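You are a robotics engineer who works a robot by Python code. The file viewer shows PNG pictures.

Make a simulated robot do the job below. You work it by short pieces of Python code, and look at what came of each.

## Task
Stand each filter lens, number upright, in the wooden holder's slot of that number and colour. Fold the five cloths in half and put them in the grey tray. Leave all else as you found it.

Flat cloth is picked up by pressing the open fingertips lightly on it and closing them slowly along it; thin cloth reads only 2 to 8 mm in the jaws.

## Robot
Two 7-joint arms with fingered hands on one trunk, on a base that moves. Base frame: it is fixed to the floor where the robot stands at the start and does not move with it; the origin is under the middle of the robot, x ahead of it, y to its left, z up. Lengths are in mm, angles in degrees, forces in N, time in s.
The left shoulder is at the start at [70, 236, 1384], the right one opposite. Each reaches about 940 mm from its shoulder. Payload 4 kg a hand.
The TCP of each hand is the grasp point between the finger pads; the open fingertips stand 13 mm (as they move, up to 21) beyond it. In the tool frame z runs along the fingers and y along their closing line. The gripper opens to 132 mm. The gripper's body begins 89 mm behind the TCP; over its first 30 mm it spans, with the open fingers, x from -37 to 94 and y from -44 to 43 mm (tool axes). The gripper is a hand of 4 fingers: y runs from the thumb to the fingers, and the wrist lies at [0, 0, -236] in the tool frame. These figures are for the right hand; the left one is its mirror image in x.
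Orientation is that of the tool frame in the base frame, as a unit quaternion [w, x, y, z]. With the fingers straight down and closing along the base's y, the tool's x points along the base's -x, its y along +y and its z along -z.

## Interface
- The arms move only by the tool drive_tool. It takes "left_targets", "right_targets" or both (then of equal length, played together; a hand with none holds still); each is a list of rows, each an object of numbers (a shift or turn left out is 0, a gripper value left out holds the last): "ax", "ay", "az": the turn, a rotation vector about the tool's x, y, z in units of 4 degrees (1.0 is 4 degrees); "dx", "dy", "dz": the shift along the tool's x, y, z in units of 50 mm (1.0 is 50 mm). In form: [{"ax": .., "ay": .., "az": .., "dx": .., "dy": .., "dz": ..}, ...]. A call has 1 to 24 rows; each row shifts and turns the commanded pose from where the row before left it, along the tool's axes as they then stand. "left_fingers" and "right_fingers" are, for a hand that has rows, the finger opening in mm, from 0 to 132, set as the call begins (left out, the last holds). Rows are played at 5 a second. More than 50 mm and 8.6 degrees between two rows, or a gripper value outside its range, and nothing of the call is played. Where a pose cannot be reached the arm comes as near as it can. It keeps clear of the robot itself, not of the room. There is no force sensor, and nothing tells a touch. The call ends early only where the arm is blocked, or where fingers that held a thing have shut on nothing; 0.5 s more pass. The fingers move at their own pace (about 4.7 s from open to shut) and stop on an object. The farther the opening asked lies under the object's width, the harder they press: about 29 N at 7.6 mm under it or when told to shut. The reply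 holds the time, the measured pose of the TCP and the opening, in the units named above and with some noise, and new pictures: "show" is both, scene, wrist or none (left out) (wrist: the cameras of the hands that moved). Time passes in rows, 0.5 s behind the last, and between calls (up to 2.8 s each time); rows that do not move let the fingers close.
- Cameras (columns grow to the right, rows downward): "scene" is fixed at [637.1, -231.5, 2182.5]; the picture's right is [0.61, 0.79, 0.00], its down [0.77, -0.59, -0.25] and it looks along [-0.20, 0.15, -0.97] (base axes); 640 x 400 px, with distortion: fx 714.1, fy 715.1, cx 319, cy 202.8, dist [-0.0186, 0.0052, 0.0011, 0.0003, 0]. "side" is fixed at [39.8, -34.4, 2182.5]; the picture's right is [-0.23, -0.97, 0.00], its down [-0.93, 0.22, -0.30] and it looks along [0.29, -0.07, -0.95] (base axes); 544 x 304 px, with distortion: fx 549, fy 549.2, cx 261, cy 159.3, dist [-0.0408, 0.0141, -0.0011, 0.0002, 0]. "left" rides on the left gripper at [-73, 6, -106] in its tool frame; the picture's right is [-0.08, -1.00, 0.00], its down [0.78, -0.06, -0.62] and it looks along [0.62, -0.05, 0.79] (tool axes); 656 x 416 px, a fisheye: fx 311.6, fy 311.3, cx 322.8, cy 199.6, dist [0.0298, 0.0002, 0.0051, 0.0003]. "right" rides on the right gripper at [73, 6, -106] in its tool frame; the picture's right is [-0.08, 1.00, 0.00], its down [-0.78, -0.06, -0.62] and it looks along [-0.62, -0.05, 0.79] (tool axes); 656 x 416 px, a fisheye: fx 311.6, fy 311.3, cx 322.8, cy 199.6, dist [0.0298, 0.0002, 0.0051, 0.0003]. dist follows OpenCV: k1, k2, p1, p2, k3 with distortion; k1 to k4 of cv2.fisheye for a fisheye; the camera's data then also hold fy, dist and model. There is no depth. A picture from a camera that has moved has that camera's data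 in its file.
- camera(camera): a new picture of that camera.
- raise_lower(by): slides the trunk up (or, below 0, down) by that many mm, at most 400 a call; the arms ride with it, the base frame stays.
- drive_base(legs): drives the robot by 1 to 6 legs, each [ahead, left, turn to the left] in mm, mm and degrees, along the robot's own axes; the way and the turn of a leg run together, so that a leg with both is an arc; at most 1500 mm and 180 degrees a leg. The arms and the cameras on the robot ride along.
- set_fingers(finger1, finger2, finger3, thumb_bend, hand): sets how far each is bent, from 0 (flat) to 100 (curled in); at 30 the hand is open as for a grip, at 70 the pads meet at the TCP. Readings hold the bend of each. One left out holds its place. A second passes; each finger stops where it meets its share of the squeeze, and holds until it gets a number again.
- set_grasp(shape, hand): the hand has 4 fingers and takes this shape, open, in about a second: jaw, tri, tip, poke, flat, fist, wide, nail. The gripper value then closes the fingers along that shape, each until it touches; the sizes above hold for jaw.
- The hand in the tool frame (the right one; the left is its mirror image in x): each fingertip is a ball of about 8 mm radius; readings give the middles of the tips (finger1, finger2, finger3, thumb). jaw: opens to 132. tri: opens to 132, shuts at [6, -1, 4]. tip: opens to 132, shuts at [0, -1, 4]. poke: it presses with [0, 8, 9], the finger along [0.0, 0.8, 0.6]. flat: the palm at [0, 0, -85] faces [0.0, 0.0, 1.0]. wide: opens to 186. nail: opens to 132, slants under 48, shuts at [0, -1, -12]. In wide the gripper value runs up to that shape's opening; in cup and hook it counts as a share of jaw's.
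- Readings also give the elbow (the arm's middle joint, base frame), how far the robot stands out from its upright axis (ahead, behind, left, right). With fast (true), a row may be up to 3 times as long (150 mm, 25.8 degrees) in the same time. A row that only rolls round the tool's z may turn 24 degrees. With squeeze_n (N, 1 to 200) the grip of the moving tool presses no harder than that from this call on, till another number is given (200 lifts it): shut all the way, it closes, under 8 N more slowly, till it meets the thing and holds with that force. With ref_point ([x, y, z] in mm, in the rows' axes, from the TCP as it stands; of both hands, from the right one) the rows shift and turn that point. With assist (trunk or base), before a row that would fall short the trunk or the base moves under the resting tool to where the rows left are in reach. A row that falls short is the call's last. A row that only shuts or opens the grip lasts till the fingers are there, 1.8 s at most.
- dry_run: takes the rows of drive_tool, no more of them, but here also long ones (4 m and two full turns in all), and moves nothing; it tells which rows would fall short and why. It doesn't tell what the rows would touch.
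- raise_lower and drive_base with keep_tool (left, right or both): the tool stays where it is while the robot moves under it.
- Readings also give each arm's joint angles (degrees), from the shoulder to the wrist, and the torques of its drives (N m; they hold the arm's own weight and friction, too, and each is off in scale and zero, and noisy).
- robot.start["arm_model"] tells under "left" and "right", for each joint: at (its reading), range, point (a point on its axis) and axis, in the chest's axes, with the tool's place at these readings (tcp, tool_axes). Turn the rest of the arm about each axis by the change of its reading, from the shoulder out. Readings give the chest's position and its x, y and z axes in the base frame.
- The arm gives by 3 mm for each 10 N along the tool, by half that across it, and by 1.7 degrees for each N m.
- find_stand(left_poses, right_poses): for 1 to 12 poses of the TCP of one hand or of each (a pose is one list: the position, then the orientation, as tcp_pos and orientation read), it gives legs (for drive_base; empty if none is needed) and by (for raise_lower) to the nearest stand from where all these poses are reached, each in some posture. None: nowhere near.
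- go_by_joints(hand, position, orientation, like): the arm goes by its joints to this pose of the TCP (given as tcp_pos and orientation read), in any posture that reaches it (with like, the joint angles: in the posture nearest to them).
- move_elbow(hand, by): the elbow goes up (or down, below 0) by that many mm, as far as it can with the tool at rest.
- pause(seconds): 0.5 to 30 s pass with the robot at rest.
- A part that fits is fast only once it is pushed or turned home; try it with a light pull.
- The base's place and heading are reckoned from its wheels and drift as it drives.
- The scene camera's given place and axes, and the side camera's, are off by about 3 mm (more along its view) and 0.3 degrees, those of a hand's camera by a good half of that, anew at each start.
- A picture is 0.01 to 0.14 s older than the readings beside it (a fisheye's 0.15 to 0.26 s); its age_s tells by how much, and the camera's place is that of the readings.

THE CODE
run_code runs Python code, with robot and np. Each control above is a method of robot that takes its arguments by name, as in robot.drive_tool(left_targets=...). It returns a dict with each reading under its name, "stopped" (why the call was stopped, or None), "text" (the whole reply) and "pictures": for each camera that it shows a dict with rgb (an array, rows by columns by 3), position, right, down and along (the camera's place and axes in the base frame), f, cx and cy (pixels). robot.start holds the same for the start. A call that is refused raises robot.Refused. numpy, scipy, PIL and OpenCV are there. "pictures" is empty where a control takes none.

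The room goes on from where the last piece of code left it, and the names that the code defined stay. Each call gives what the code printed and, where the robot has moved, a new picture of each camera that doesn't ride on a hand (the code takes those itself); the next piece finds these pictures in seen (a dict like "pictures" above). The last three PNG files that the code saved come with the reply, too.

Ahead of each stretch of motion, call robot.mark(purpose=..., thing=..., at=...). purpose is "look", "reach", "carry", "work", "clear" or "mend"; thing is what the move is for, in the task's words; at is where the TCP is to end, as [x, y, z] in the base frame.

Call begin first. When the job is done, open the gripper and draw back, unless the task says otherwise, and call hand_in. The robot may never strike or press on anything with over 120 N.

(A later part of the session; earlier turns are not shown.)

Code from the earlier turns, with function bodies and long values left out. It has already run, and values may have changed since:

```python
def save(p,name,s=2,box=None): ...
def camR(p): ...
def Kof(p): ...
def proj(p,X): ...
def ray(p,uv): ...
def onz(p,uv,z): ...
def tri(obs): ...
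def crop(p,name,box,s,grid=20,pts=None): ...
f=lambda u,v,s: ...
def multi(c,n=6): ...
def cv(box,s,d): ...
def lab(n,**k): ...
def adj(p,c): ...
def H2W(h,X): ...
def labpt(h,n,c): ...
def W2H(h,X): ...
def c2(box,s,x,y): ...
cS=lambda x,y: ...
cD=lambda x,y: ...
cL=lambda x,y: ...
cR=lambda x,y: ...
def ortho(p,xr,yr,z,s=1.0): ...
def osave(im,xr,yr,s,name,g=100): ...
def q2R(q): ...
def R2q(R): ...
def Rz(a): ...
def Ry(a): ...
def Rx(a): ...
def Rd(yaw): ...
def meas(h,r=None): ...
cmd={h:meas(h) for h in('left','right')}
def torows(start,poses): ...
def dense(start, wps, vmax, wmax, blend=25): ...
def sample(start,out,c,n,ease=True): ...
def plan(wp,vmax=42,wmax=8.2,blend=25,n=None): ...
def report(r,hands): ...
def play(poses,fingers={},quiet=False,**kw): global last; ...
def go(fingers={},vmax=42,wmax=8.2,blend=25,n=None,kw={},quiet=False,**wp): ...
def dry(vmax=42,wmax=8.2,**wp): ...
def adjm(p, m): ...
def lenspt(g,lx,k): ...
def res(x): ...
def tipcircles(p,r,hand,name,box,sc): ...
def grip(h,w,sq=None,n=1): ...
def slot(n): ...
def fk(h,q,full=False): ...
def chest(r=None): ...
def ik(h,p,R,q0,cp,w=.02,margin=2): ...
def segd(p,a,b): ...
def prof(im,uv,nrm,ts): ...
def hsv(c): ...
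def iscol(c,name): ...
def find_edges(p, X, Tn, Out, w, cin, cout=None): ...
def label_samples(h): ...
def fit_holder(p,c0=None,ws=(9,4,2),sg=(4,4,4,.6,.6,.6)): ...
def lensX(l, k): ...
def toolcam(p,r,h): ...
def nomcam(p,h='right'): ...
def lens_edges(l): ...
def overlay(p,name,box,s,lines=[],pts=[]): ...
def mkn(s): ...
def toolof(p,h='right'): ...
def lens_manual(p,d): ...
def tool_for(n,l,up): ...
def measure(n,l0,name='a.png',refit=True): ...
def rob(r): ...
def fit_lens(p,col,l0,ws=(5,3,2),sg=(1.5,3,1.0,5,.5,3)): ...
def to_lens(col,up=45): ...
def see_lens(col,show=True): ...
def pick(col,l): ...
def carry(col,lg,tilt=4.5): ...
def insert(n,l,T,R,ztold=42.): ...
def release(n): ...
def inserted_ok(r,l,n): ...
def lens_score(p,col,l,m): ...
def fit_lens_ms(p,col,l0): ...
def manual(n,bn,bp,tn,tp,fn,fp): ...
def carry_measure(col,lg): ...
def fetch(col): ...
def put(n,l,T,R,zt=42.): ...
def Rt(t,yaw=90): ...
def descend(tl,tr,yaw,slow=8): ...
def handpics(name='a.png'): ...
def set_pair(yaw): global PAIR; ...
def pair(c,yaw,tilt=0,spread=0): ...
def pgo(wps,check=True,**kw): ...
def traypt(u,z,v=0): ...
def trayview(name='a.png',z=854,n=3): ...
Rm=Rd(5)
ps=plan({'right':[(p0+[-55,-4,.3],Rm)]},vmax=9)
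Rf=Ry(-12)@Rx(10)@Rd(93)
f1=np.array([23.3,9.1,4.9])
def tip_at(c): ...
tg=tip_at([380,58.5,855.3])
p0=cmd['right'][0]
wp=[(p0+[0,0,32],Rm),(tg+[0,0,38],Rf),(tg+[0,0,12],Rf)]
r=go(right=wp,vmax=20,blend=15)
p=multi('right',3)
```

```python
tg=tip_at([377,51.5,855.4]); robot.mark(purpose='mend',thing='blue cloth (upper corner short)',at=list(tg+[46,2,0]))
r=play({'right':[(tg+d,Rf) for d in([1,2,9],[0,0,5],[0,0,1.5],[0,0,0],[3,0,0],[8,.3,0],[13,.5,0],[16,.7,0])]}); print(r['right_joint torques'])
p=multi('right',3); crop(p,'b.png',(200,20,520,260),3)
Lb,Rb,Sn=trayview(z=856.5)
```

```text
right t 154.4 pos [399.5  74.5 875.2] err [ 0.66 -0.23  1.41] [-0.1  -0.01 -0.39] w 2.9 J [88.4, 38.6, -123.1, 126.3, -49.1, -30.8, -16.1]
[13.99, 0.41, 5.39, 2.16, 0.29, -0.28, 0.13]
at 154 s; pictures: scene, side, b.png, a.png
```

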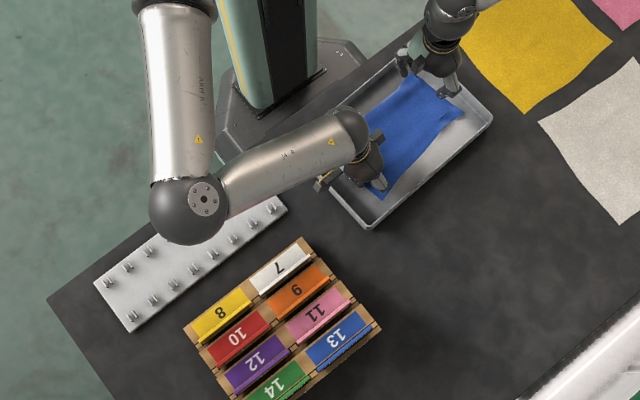

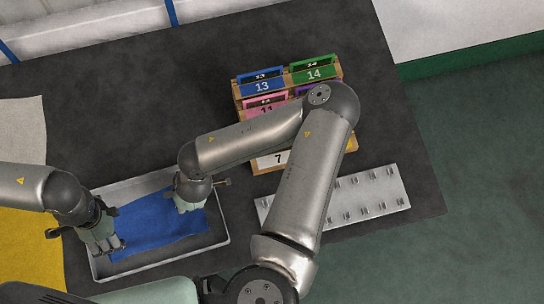

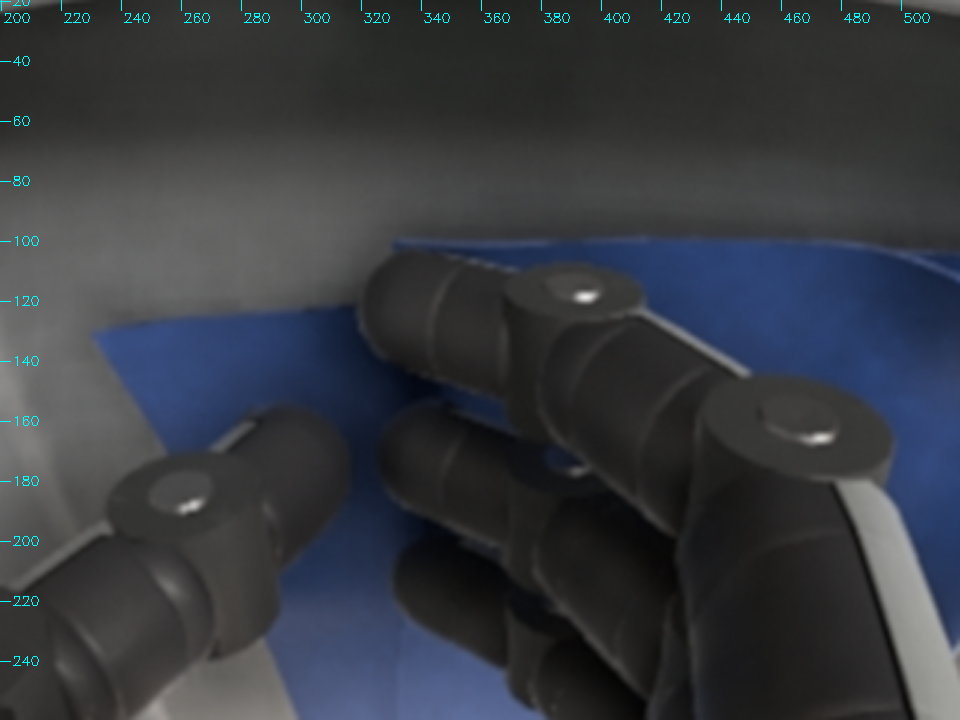

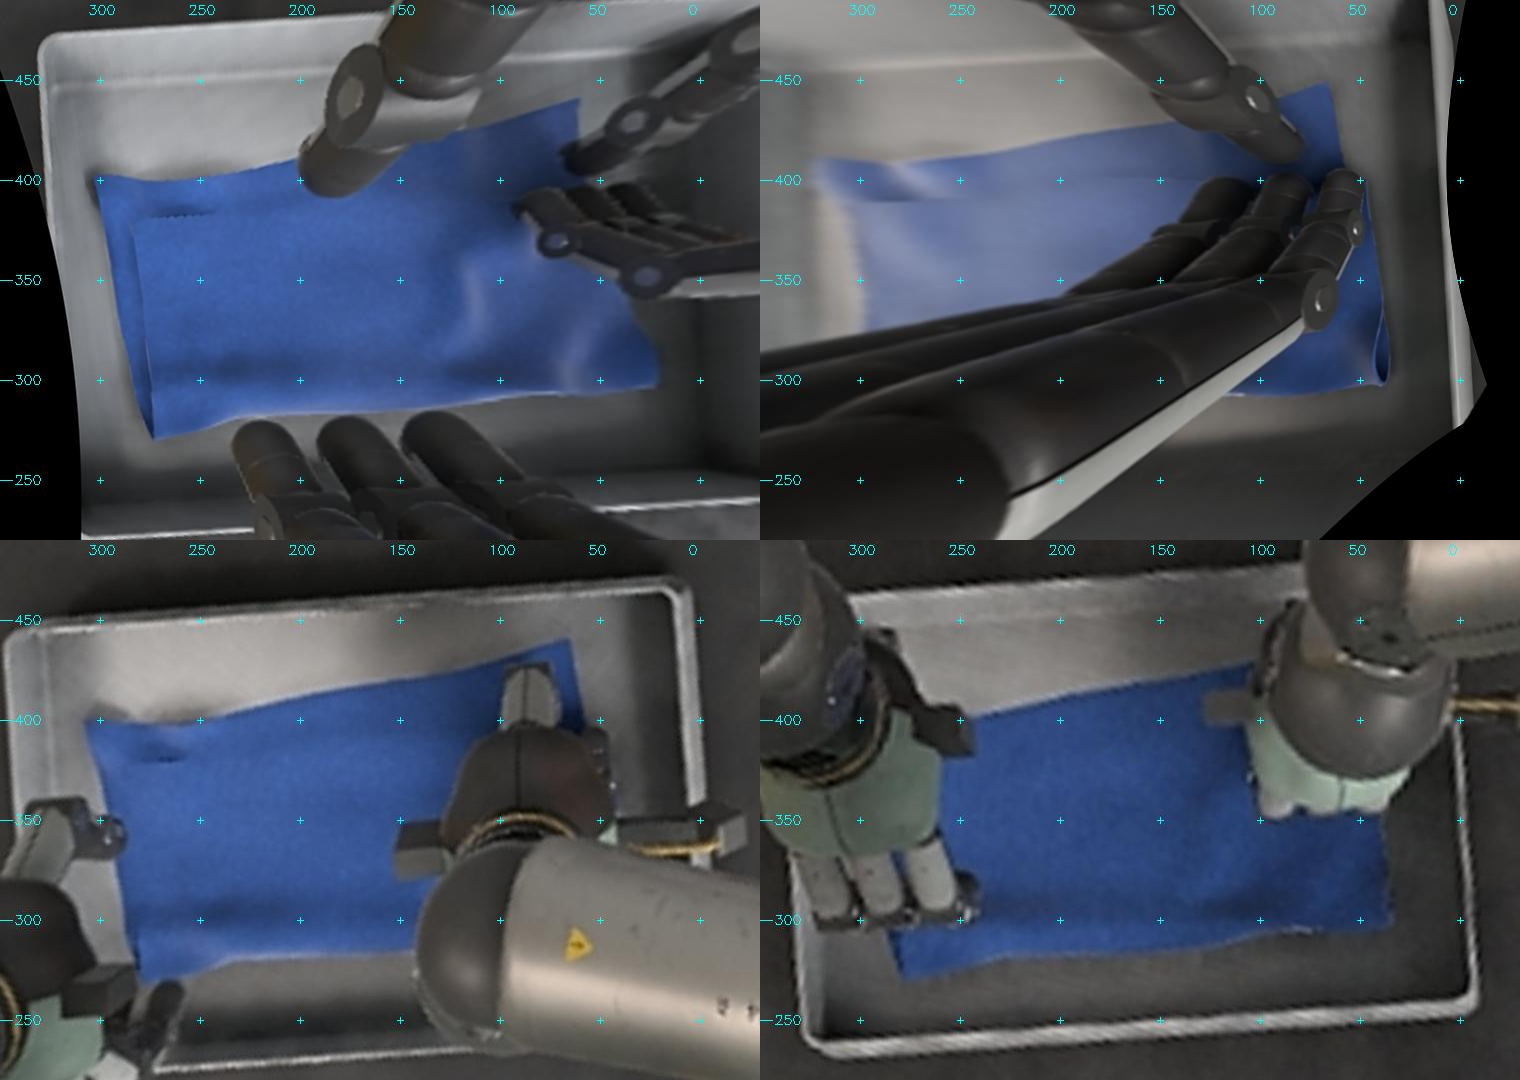

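```python
cont=cmd['right'][0]+Rf@f1-[0,0,8]; print(cont)
Rf=Ry(-12)@Rx(15)@Rd(93)
tr=tip_at(cont+[-20,-1,0.3]); Rp=Ry(-13)@Rd(97)
tl=np.array([410,190,892.])
wr=[(tr,Rf)]; wl=[(tl+[-10,5,35],Rp),(tl,Rp)]
dry(right=wr,left=wl,vmax=14)
robot.mark(purpose='mend',thing='blue cloth (upper corner short)',at=list(tr))
r=go(right=wr,left=wl,vmax=14,fingers={'left':3})
print(r['left_fingertips'],r['left_joint torques'])
Lb,Rb=handpics('b.png')
Lb,Rb,Sn=trayview(z=856.5)
```

```text
[393.   52.2 855.4]
12 every row is in reach
left fingertips at the last pose, as now bent (base frame): [[373.0, 209.0, 878.0], [376.0, 186.0, 879.0], [379.0, 164.0, 879.0], [447.0, 195.0, 898.0]]
right fingertips at the last pose, as now bent (base frame): [[374.0, 51.0, 863.0], [370.0, 74.0, 869.0], [367.0, 96.0, 874.0], [391.0, 74.0, 874.0]]
right t 157.3 pos [379.8  72.4 877.3] err [ 1.37 -0.47  1.32] [-0.28 -0.06 -0.1 ] w 3.2 J [87.1, 45.3, -123.7, 130.3, -43.0, -32.0, -23.6]
left t 157.3 pos [409.1 190.4 892.4] err [-0.9  0.4  0.4] [ 0.24  0.07 -0.12] w 2.2 J [93.8, 2.5, -119.5, 112.3, -65.3, -19.6, 24.3]
[[-23.0, 8.8, 5.1], [-0.5, 8.0, 5.4], [22.8, 7.9, 5.3], [0.3, -10.2, 2.5]] [21.05, 2.96, 5.29, 0.83, -0.11, -0.04, 0.15]
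at 157 s; pictures: scene, side, b.png, a.png
```

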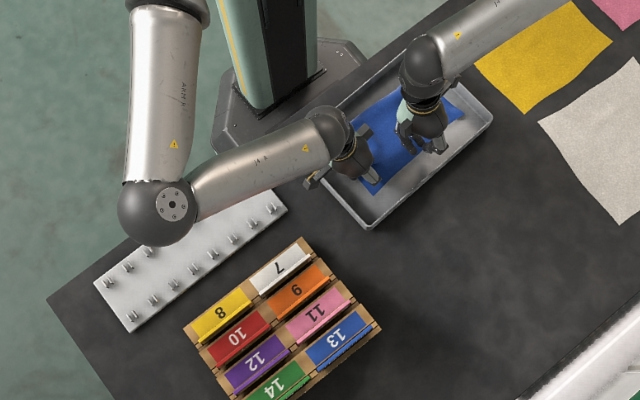

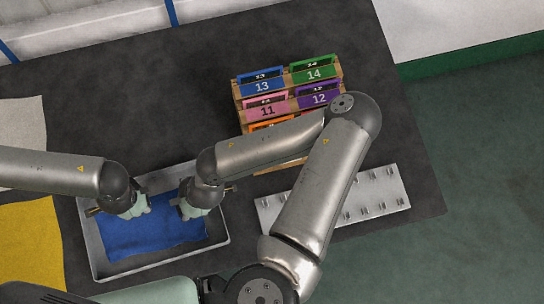

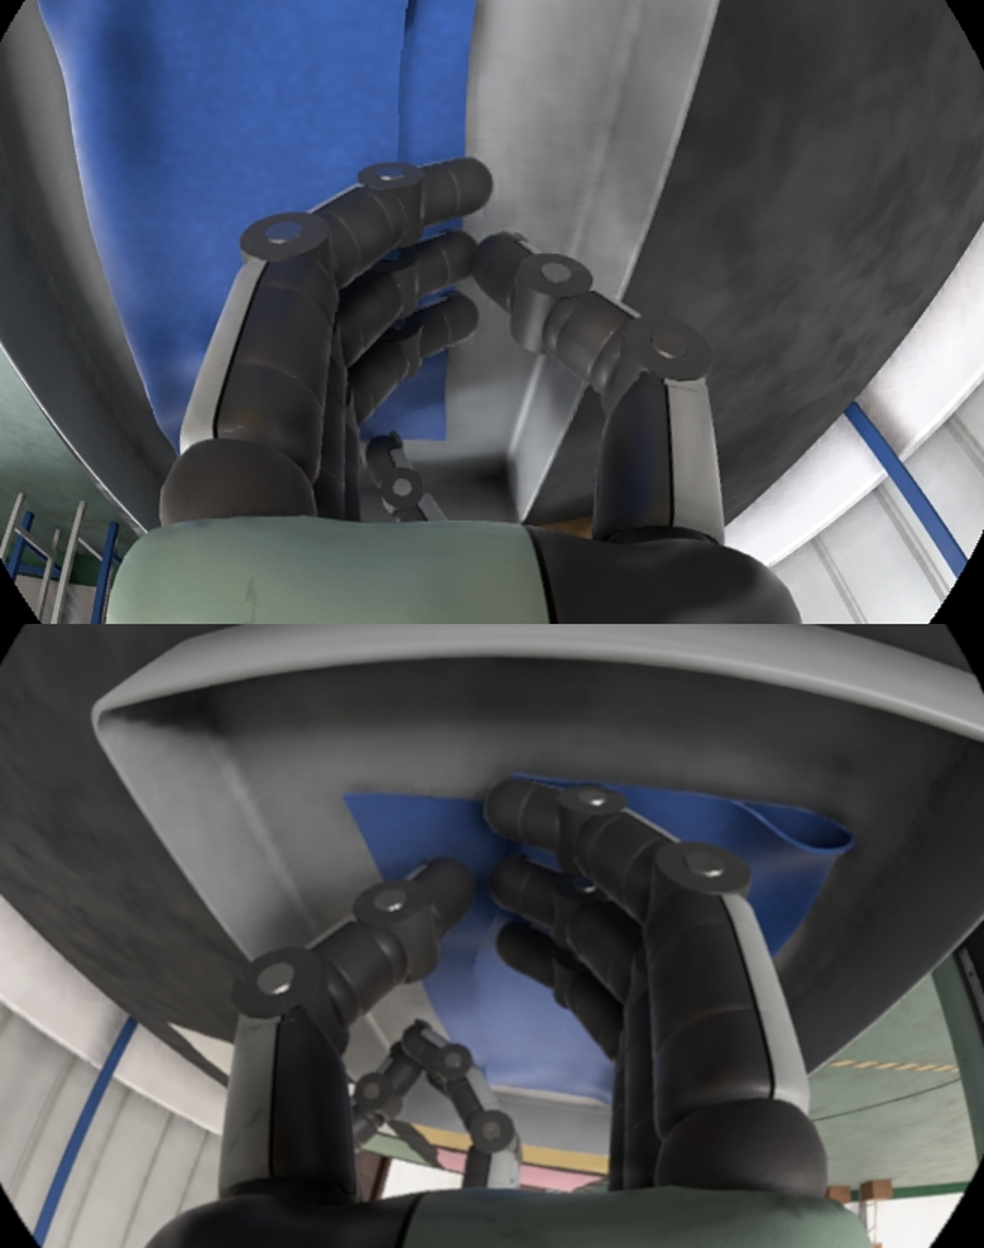

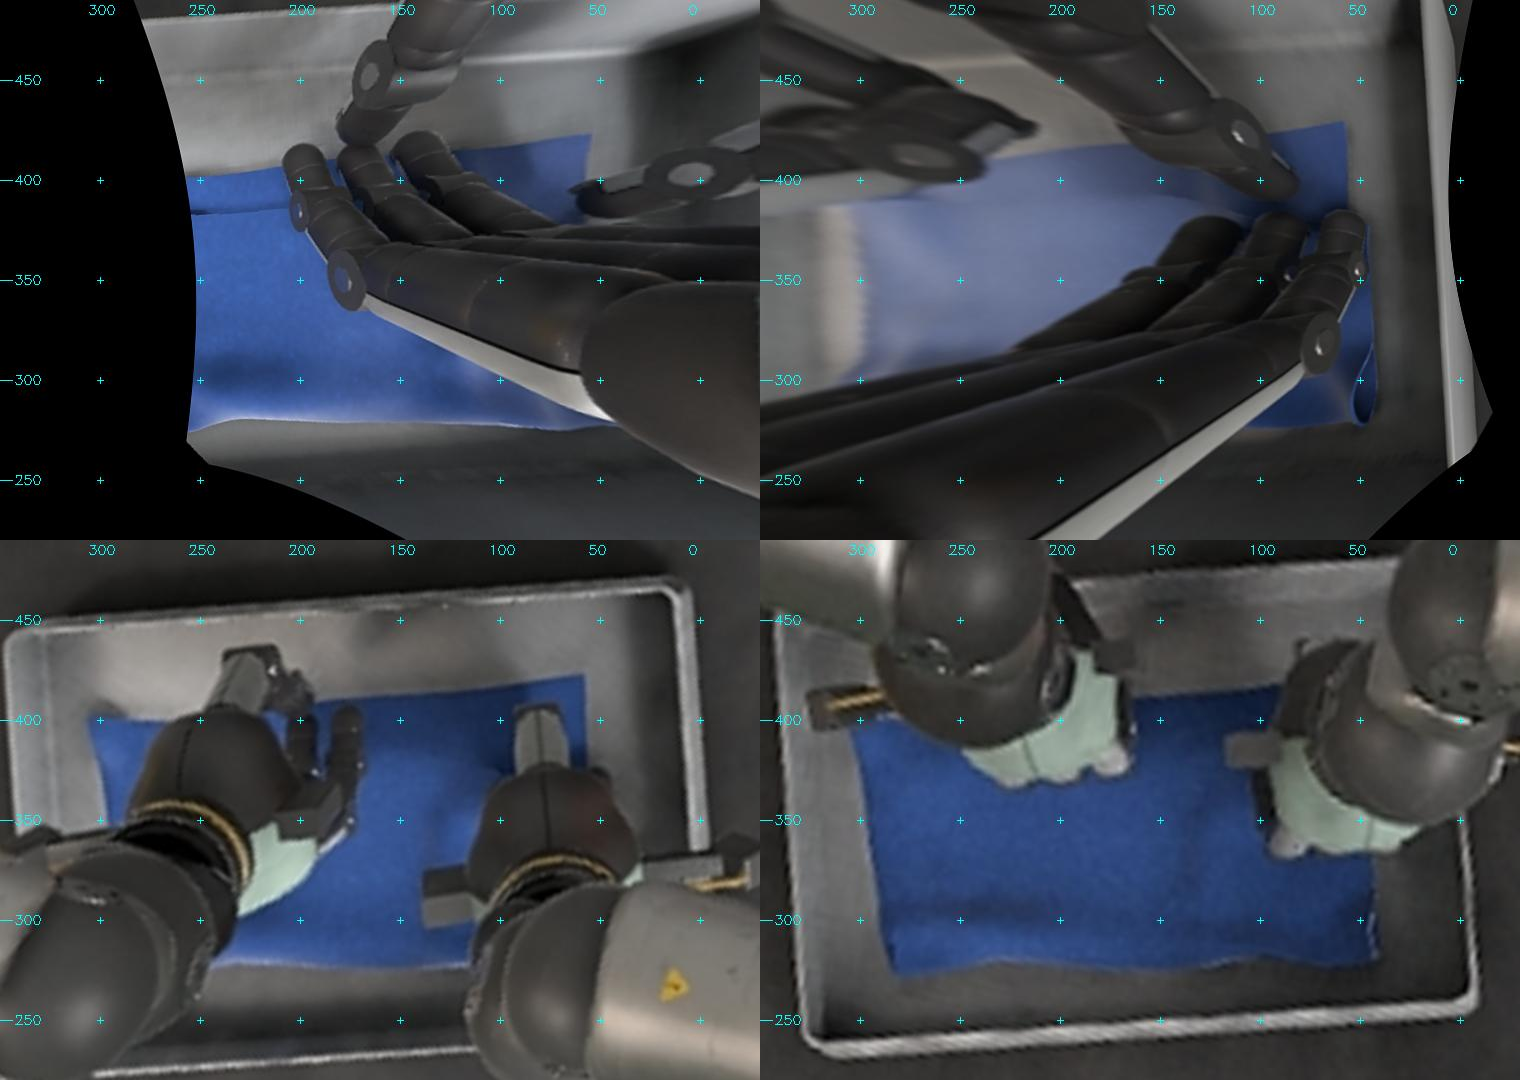

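```python
tl=cmd['left'][0]+[1.2,0,0]; tl[2]=871.3
robot.mark(purpose='mend',thing='blue cloth (hold lower layer)',at=list(tl))
r=play({'left':[(tl+[0,0,z],Rp) for z in(14,7,3,1,0)]}); print(r['left_joint torques'])
if r['left_tcp_pos'][2]-tl[2]>1.0:
    p0=cmd['right'][0]; robot.mark(purpose='mend',thing='blue cloth (upper corner short)',at=list(p0+[24,2.5,0]))
    r=go(right=[(p0+[24,2.5,0],Rf)],vmax=7)
Lb,Rb=handpics('b.png')
Lb,Rb,Sn=trayview(z=856.5)
```

```text
left t 158.8 pos [409.5 190.3 873.1] err [-1.7  0.3  1.8] [ 0.24  0.07 -0.12] w 3.2 J [91.5, 2.1, -121.1, 110.0, -63.8, -21.2, 22.5]
[17.54, 1.97, 4.01, -0.4, 0.07, 0.03, 0.15]
right t 160.3 pos [401.5  74.7 878.1] err [-0.93 -0.67  2.12] [-0.45  0.27 -0.16] w 2.9 J [87.7, 44.0, -122.9, 126.5, -43.0, -28.5, -24.4]
at 160 s; pictures: scene, side, b.png, a.png
```

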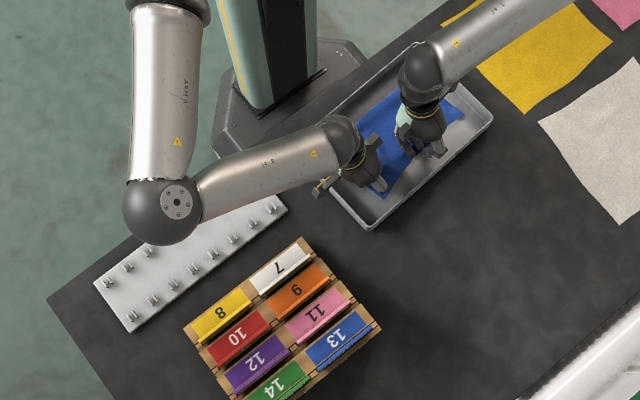

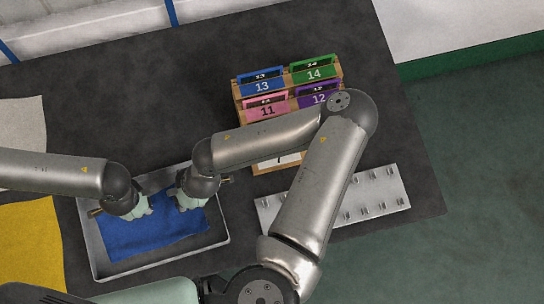

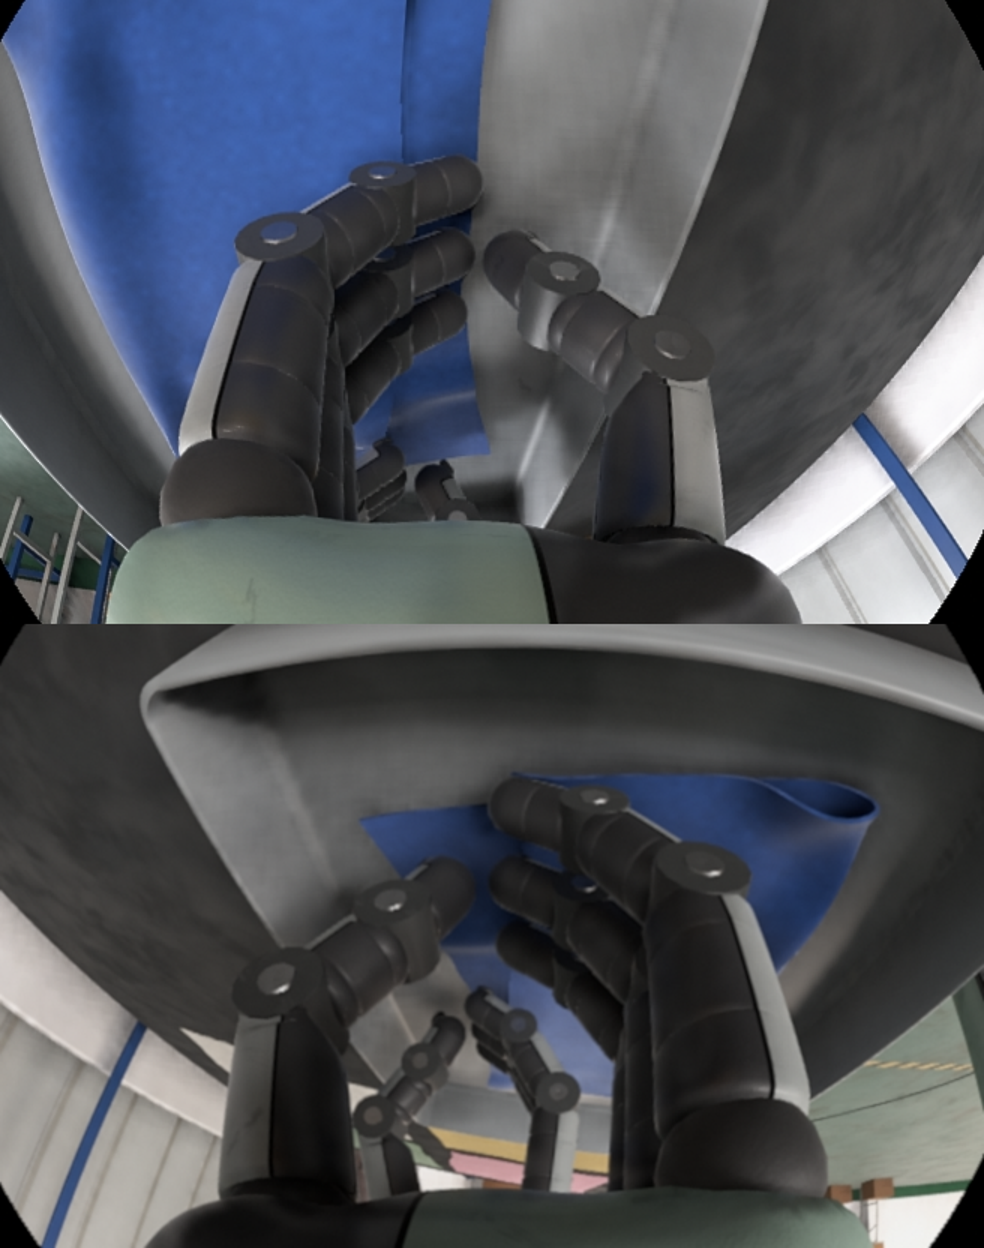

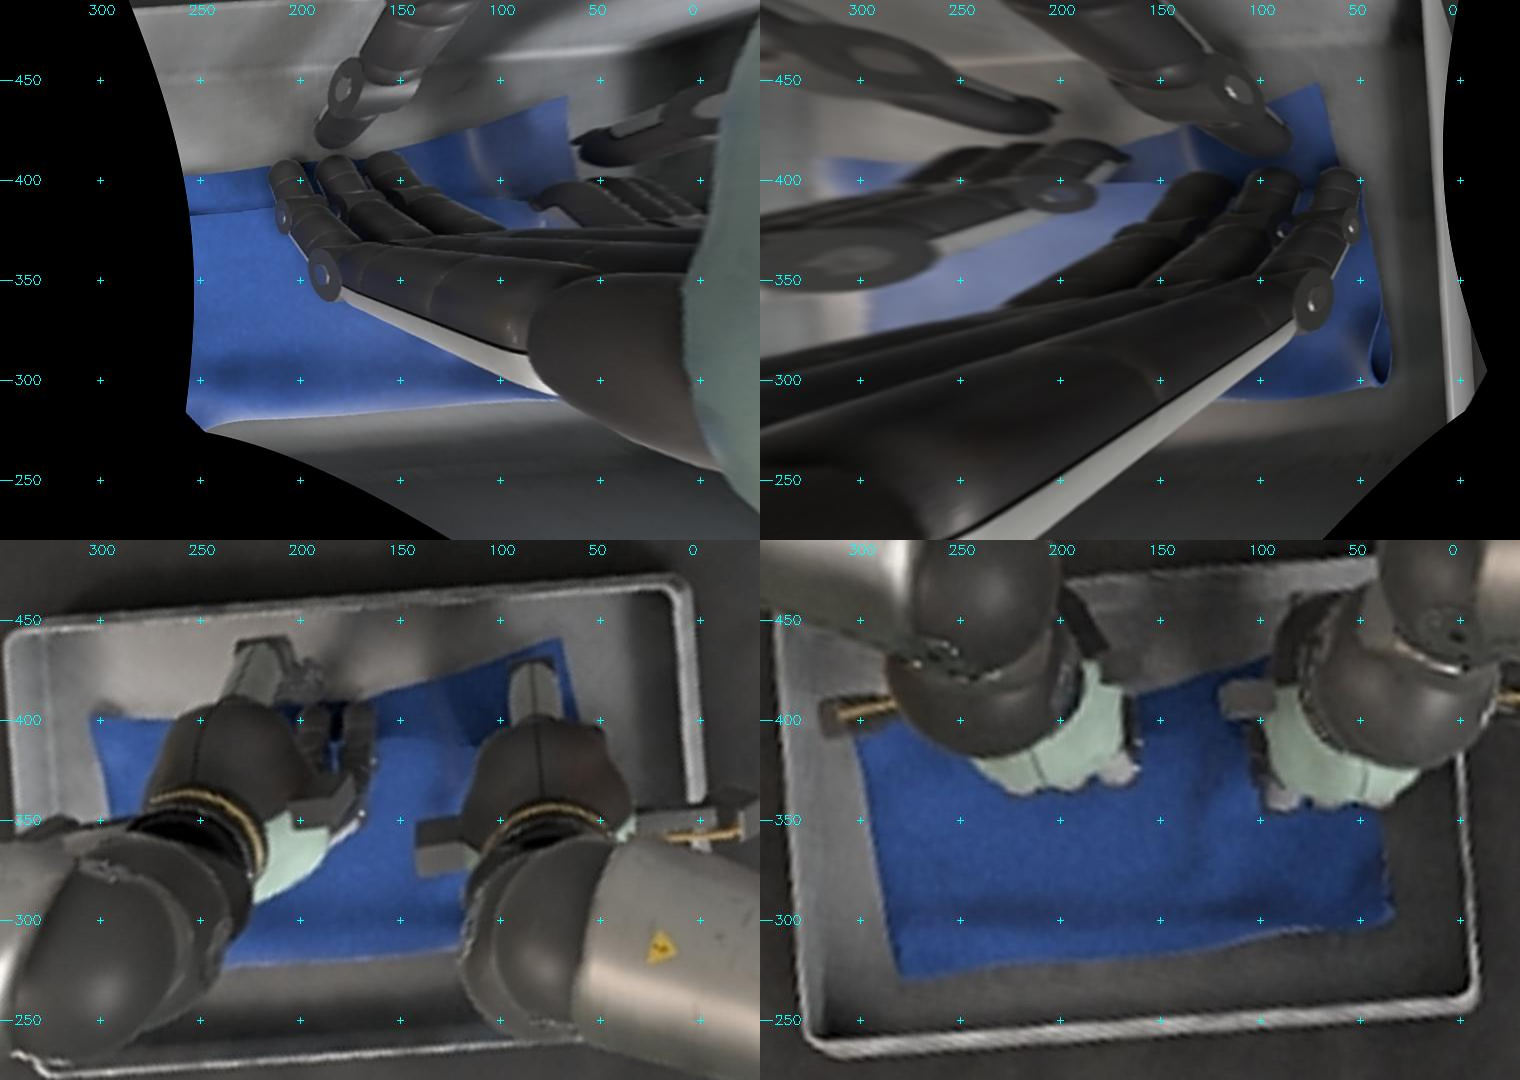

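```python
p0=cmd['right'][0]; robot.mark(purpose='mend',thing='blue cloth (take by its lower edge to fold anew)',at=[395,245,890])
r=go(right=[(p0+[-28,-2.5,0],Rf)],vmax=10,quiet=True)
pr=cmd['right'][0]; pl=cmd['left'][0]
wr=[(pr+[0,0,22],Rf),([400,85,905],Rd(95))]; wl=[(pl+[-3,0,40],Rp),([395,243,925],Rd(3)),([395,243,893],Rd(3))]
dry(right=wr,left=wl,vmax=20)
r=go(right=wr,left=wl,vmax=20,blend=15)
Lb,Rb=handpics('b.png')
Lb,Rb,Sn=trayview(z=857)
```

```text
16 every row is in reach
left fingertips at the last pose, as now bent (base frame): [[417.0, 255.0, 888.0], [394.0, 254.0, 888.0], [371.0, 253.0, 888.0], [395.0, 233.0, 890.0]]
right fingertips at the last pose, as now bent (base frame): [[393.0, 61.0, 899.0], [391.0, 84.0, 899.0], [388.0, 107.0, 899.0], [412.0, 86.0, 900.0]]
right t 165.4 pos [400.   85.  904.8] err [ 0.   0.  -0.2] [ 0.24  0.09 -0.06] w 2.9 J [94.5, 26.5, -118.9, 118.9, -64.1, -9.1, -5.3]
left t 165.4 pos [394.4 244.3 893. ] err [-0.6  1.3  0. ] [ 0.23  0.12 -0.02] w 2.9 J [99.8, 10.1, -126.8, 113.8, -54.1, -4.3, -78.3]
at 165 s; pictures: scene, side, b.png, a.png
```

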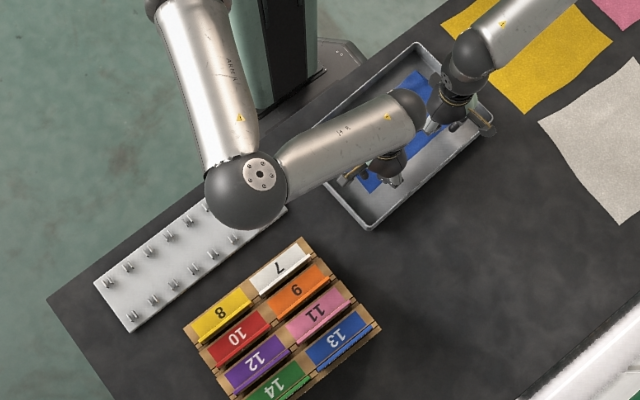

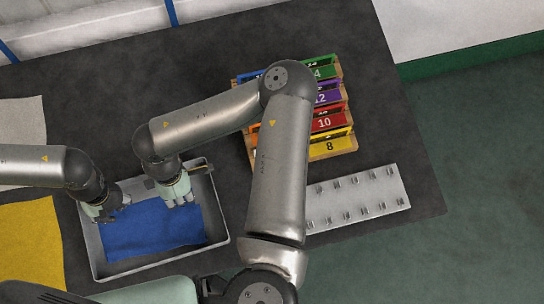

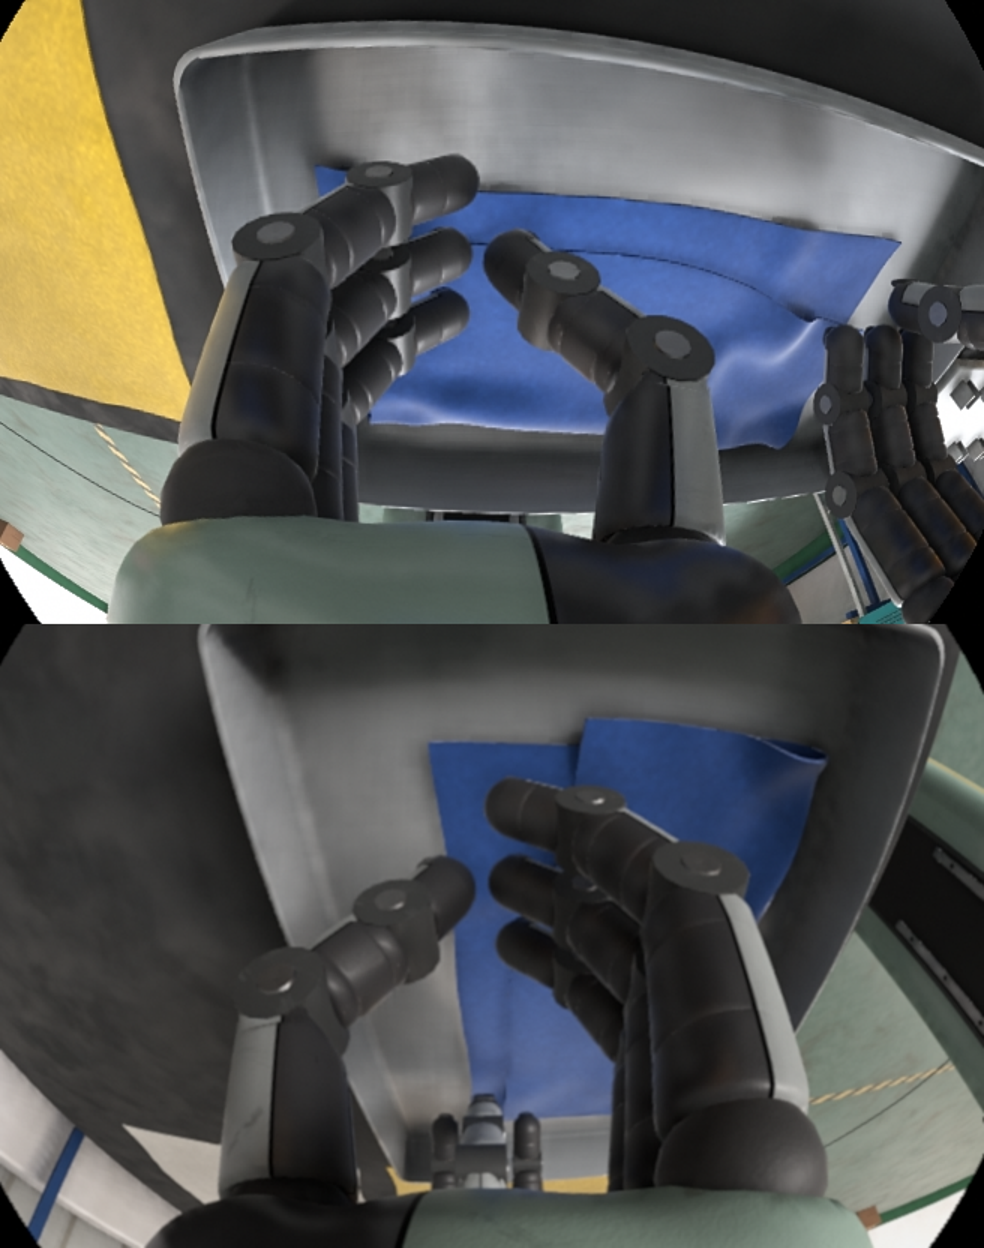

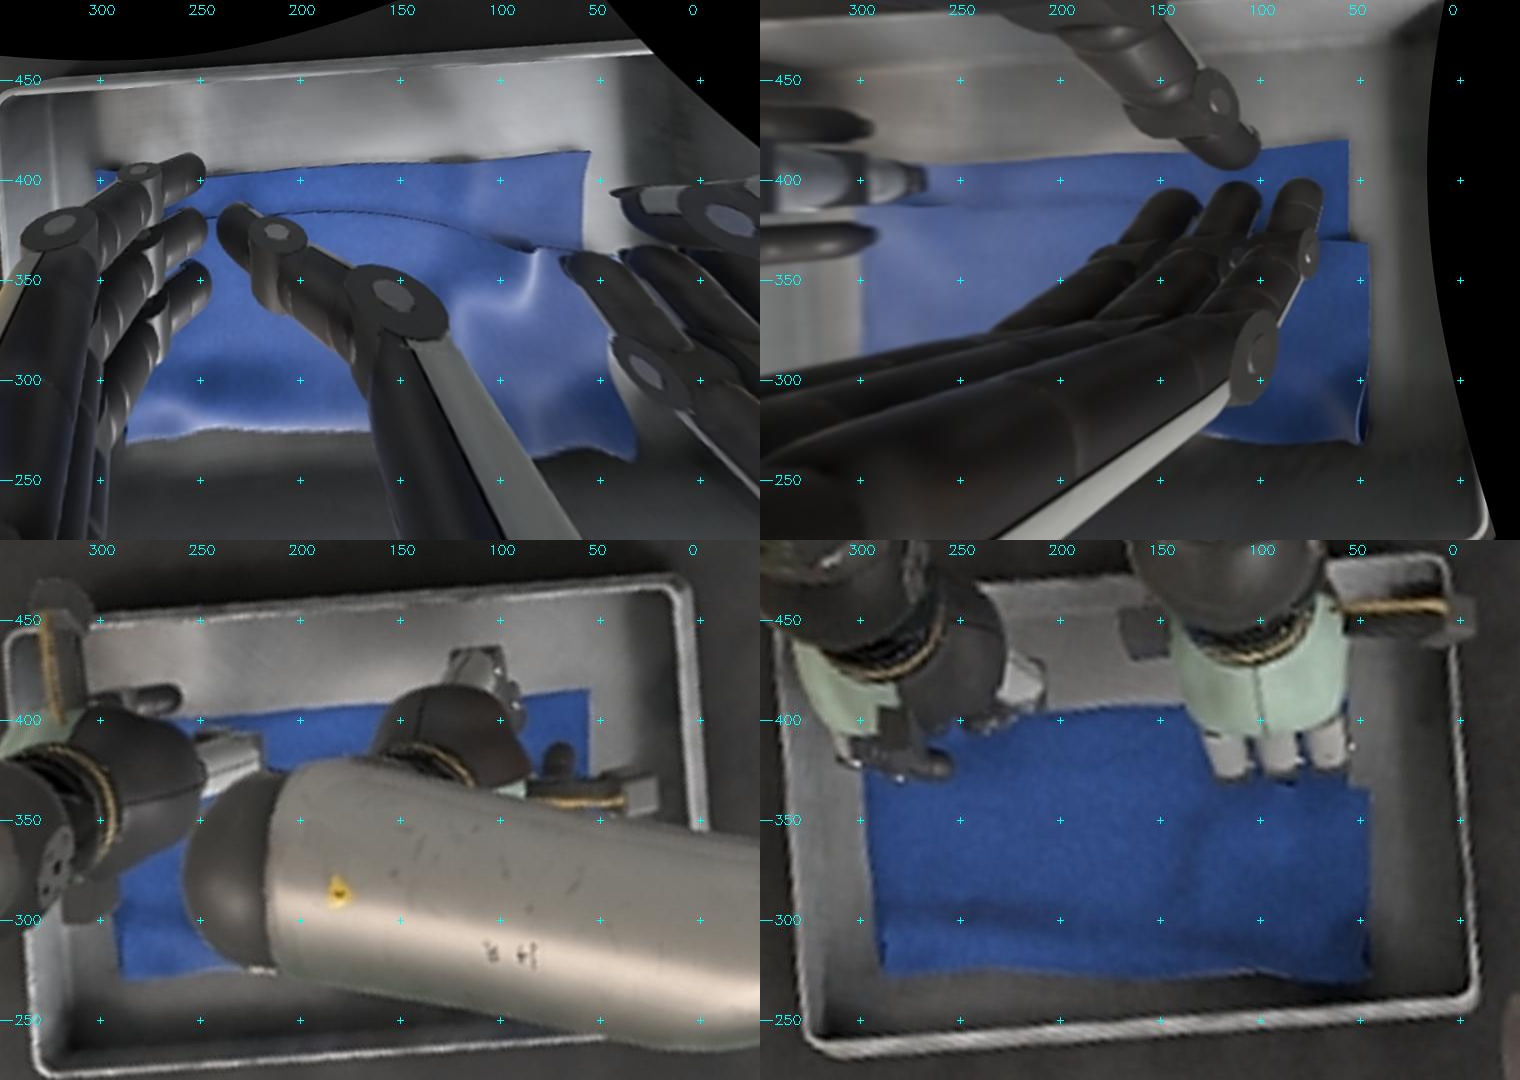

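```python
Rl=Ry(3)@Rd(4); tl=np.array([395.2,242,870.6])
robot.mark(purpose='mend',thing='blue cloth (take by its lower edge to fold anew)',at=list(tl))
ps={'left':[(tl+[0,0,z],Rl) for z in(20,17,13,9,6,3.5,1.5,0)],'right':[(np.array([400-k*.3,85+k*1.2,905-k*1.5]),Rd(95)) for k in range(1,9)]}
r=play(ps,{'left':36,'right':28}); print(r['left_joint torques'],r['left_fingertips'])
Lb,Rb=handpics('b.png')
```

```text
left t 167.3 pos [395.2 242.7 872.7] err [0.  0.7 2.1] [ 0.24 -0.12 -0.11] w 36.0 J [95.6, 10.7, -125.5, 109.3, -55.5, -2.8, -81.4]
right t 167.3 pos [398.2  94.6 892.2] err [ 0.6  0.  -0.8] [ 0.08  0.08 -0.06] w 27.0 J [93.6, 24.2, -120.0, 117.5, -62.8, -9.8, -4.6]
[19.12, 1.89, 4.1, 0.03, 0.06, 0.16, 0.16] [[-24.0, 26.0, 4.6], [0.1, 26.0, 5.2], [23.4, 26.3, 6.5], [-0.3, -27.5, 2.4]]
at 167 s; pictures: scene, side, b.png
```

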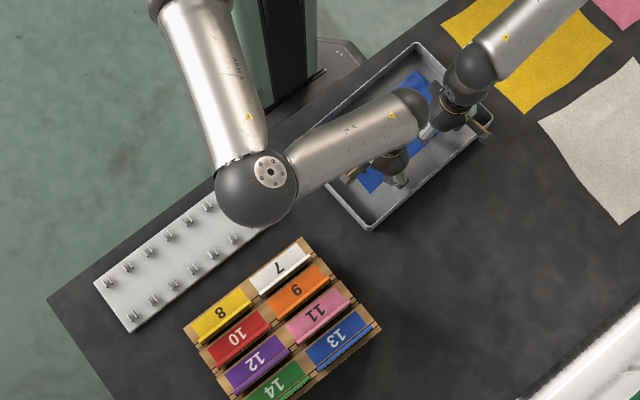

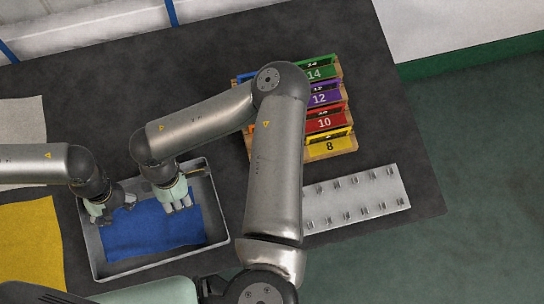

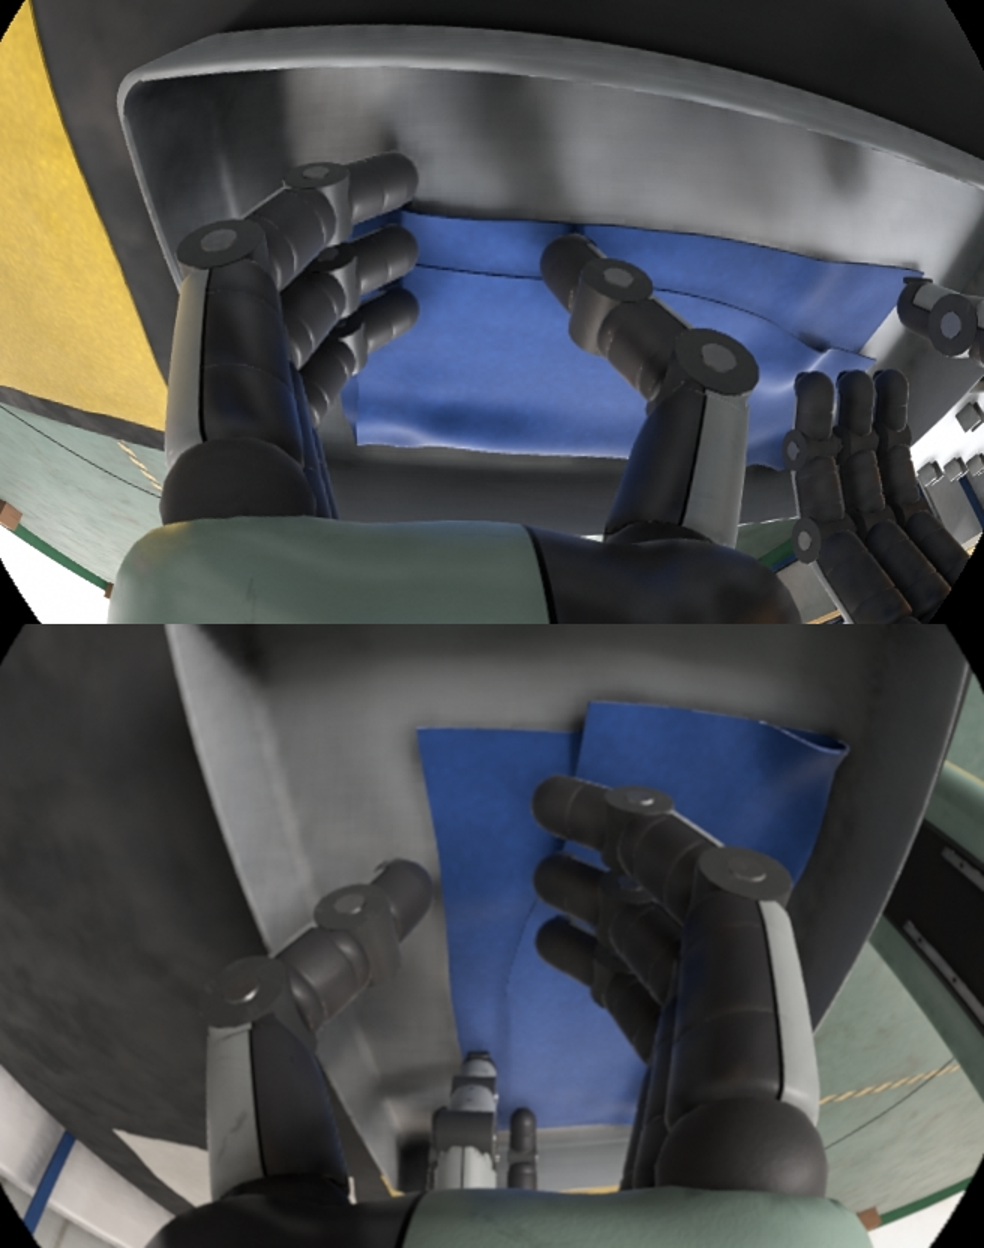

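```python
r=play({'left':[(tl+[0,0,.8],Rl)]*9},{'left':0},squeeze_n=18); print(r['left_joint torques'],r['left_fingertips'])
Lb,Rb=handpics('b.png')
Lb,Rb,Sn=trayview(z=857)
```

```text
left t 171.7 pos [394.9 241.8 872.9] err [-0.3 -0.2  1.5] [ 0.12 -0.01 -0.22] w 0.0 J [95.6, 10.8, -125.4, 109.3, -55.5, -2.6, -81.5]
[19.4, 3.09, 3.56, 0.42, -0.18, 0.15, 0.2] [[-23.6, -4.3, 1.0], [0.6, 8.8, 5.3], [22.3, -8.5, 0.2], [0.4, -7.5, 3.2]]
at 172 s; pictures: scene, side, b.png, a.png
```

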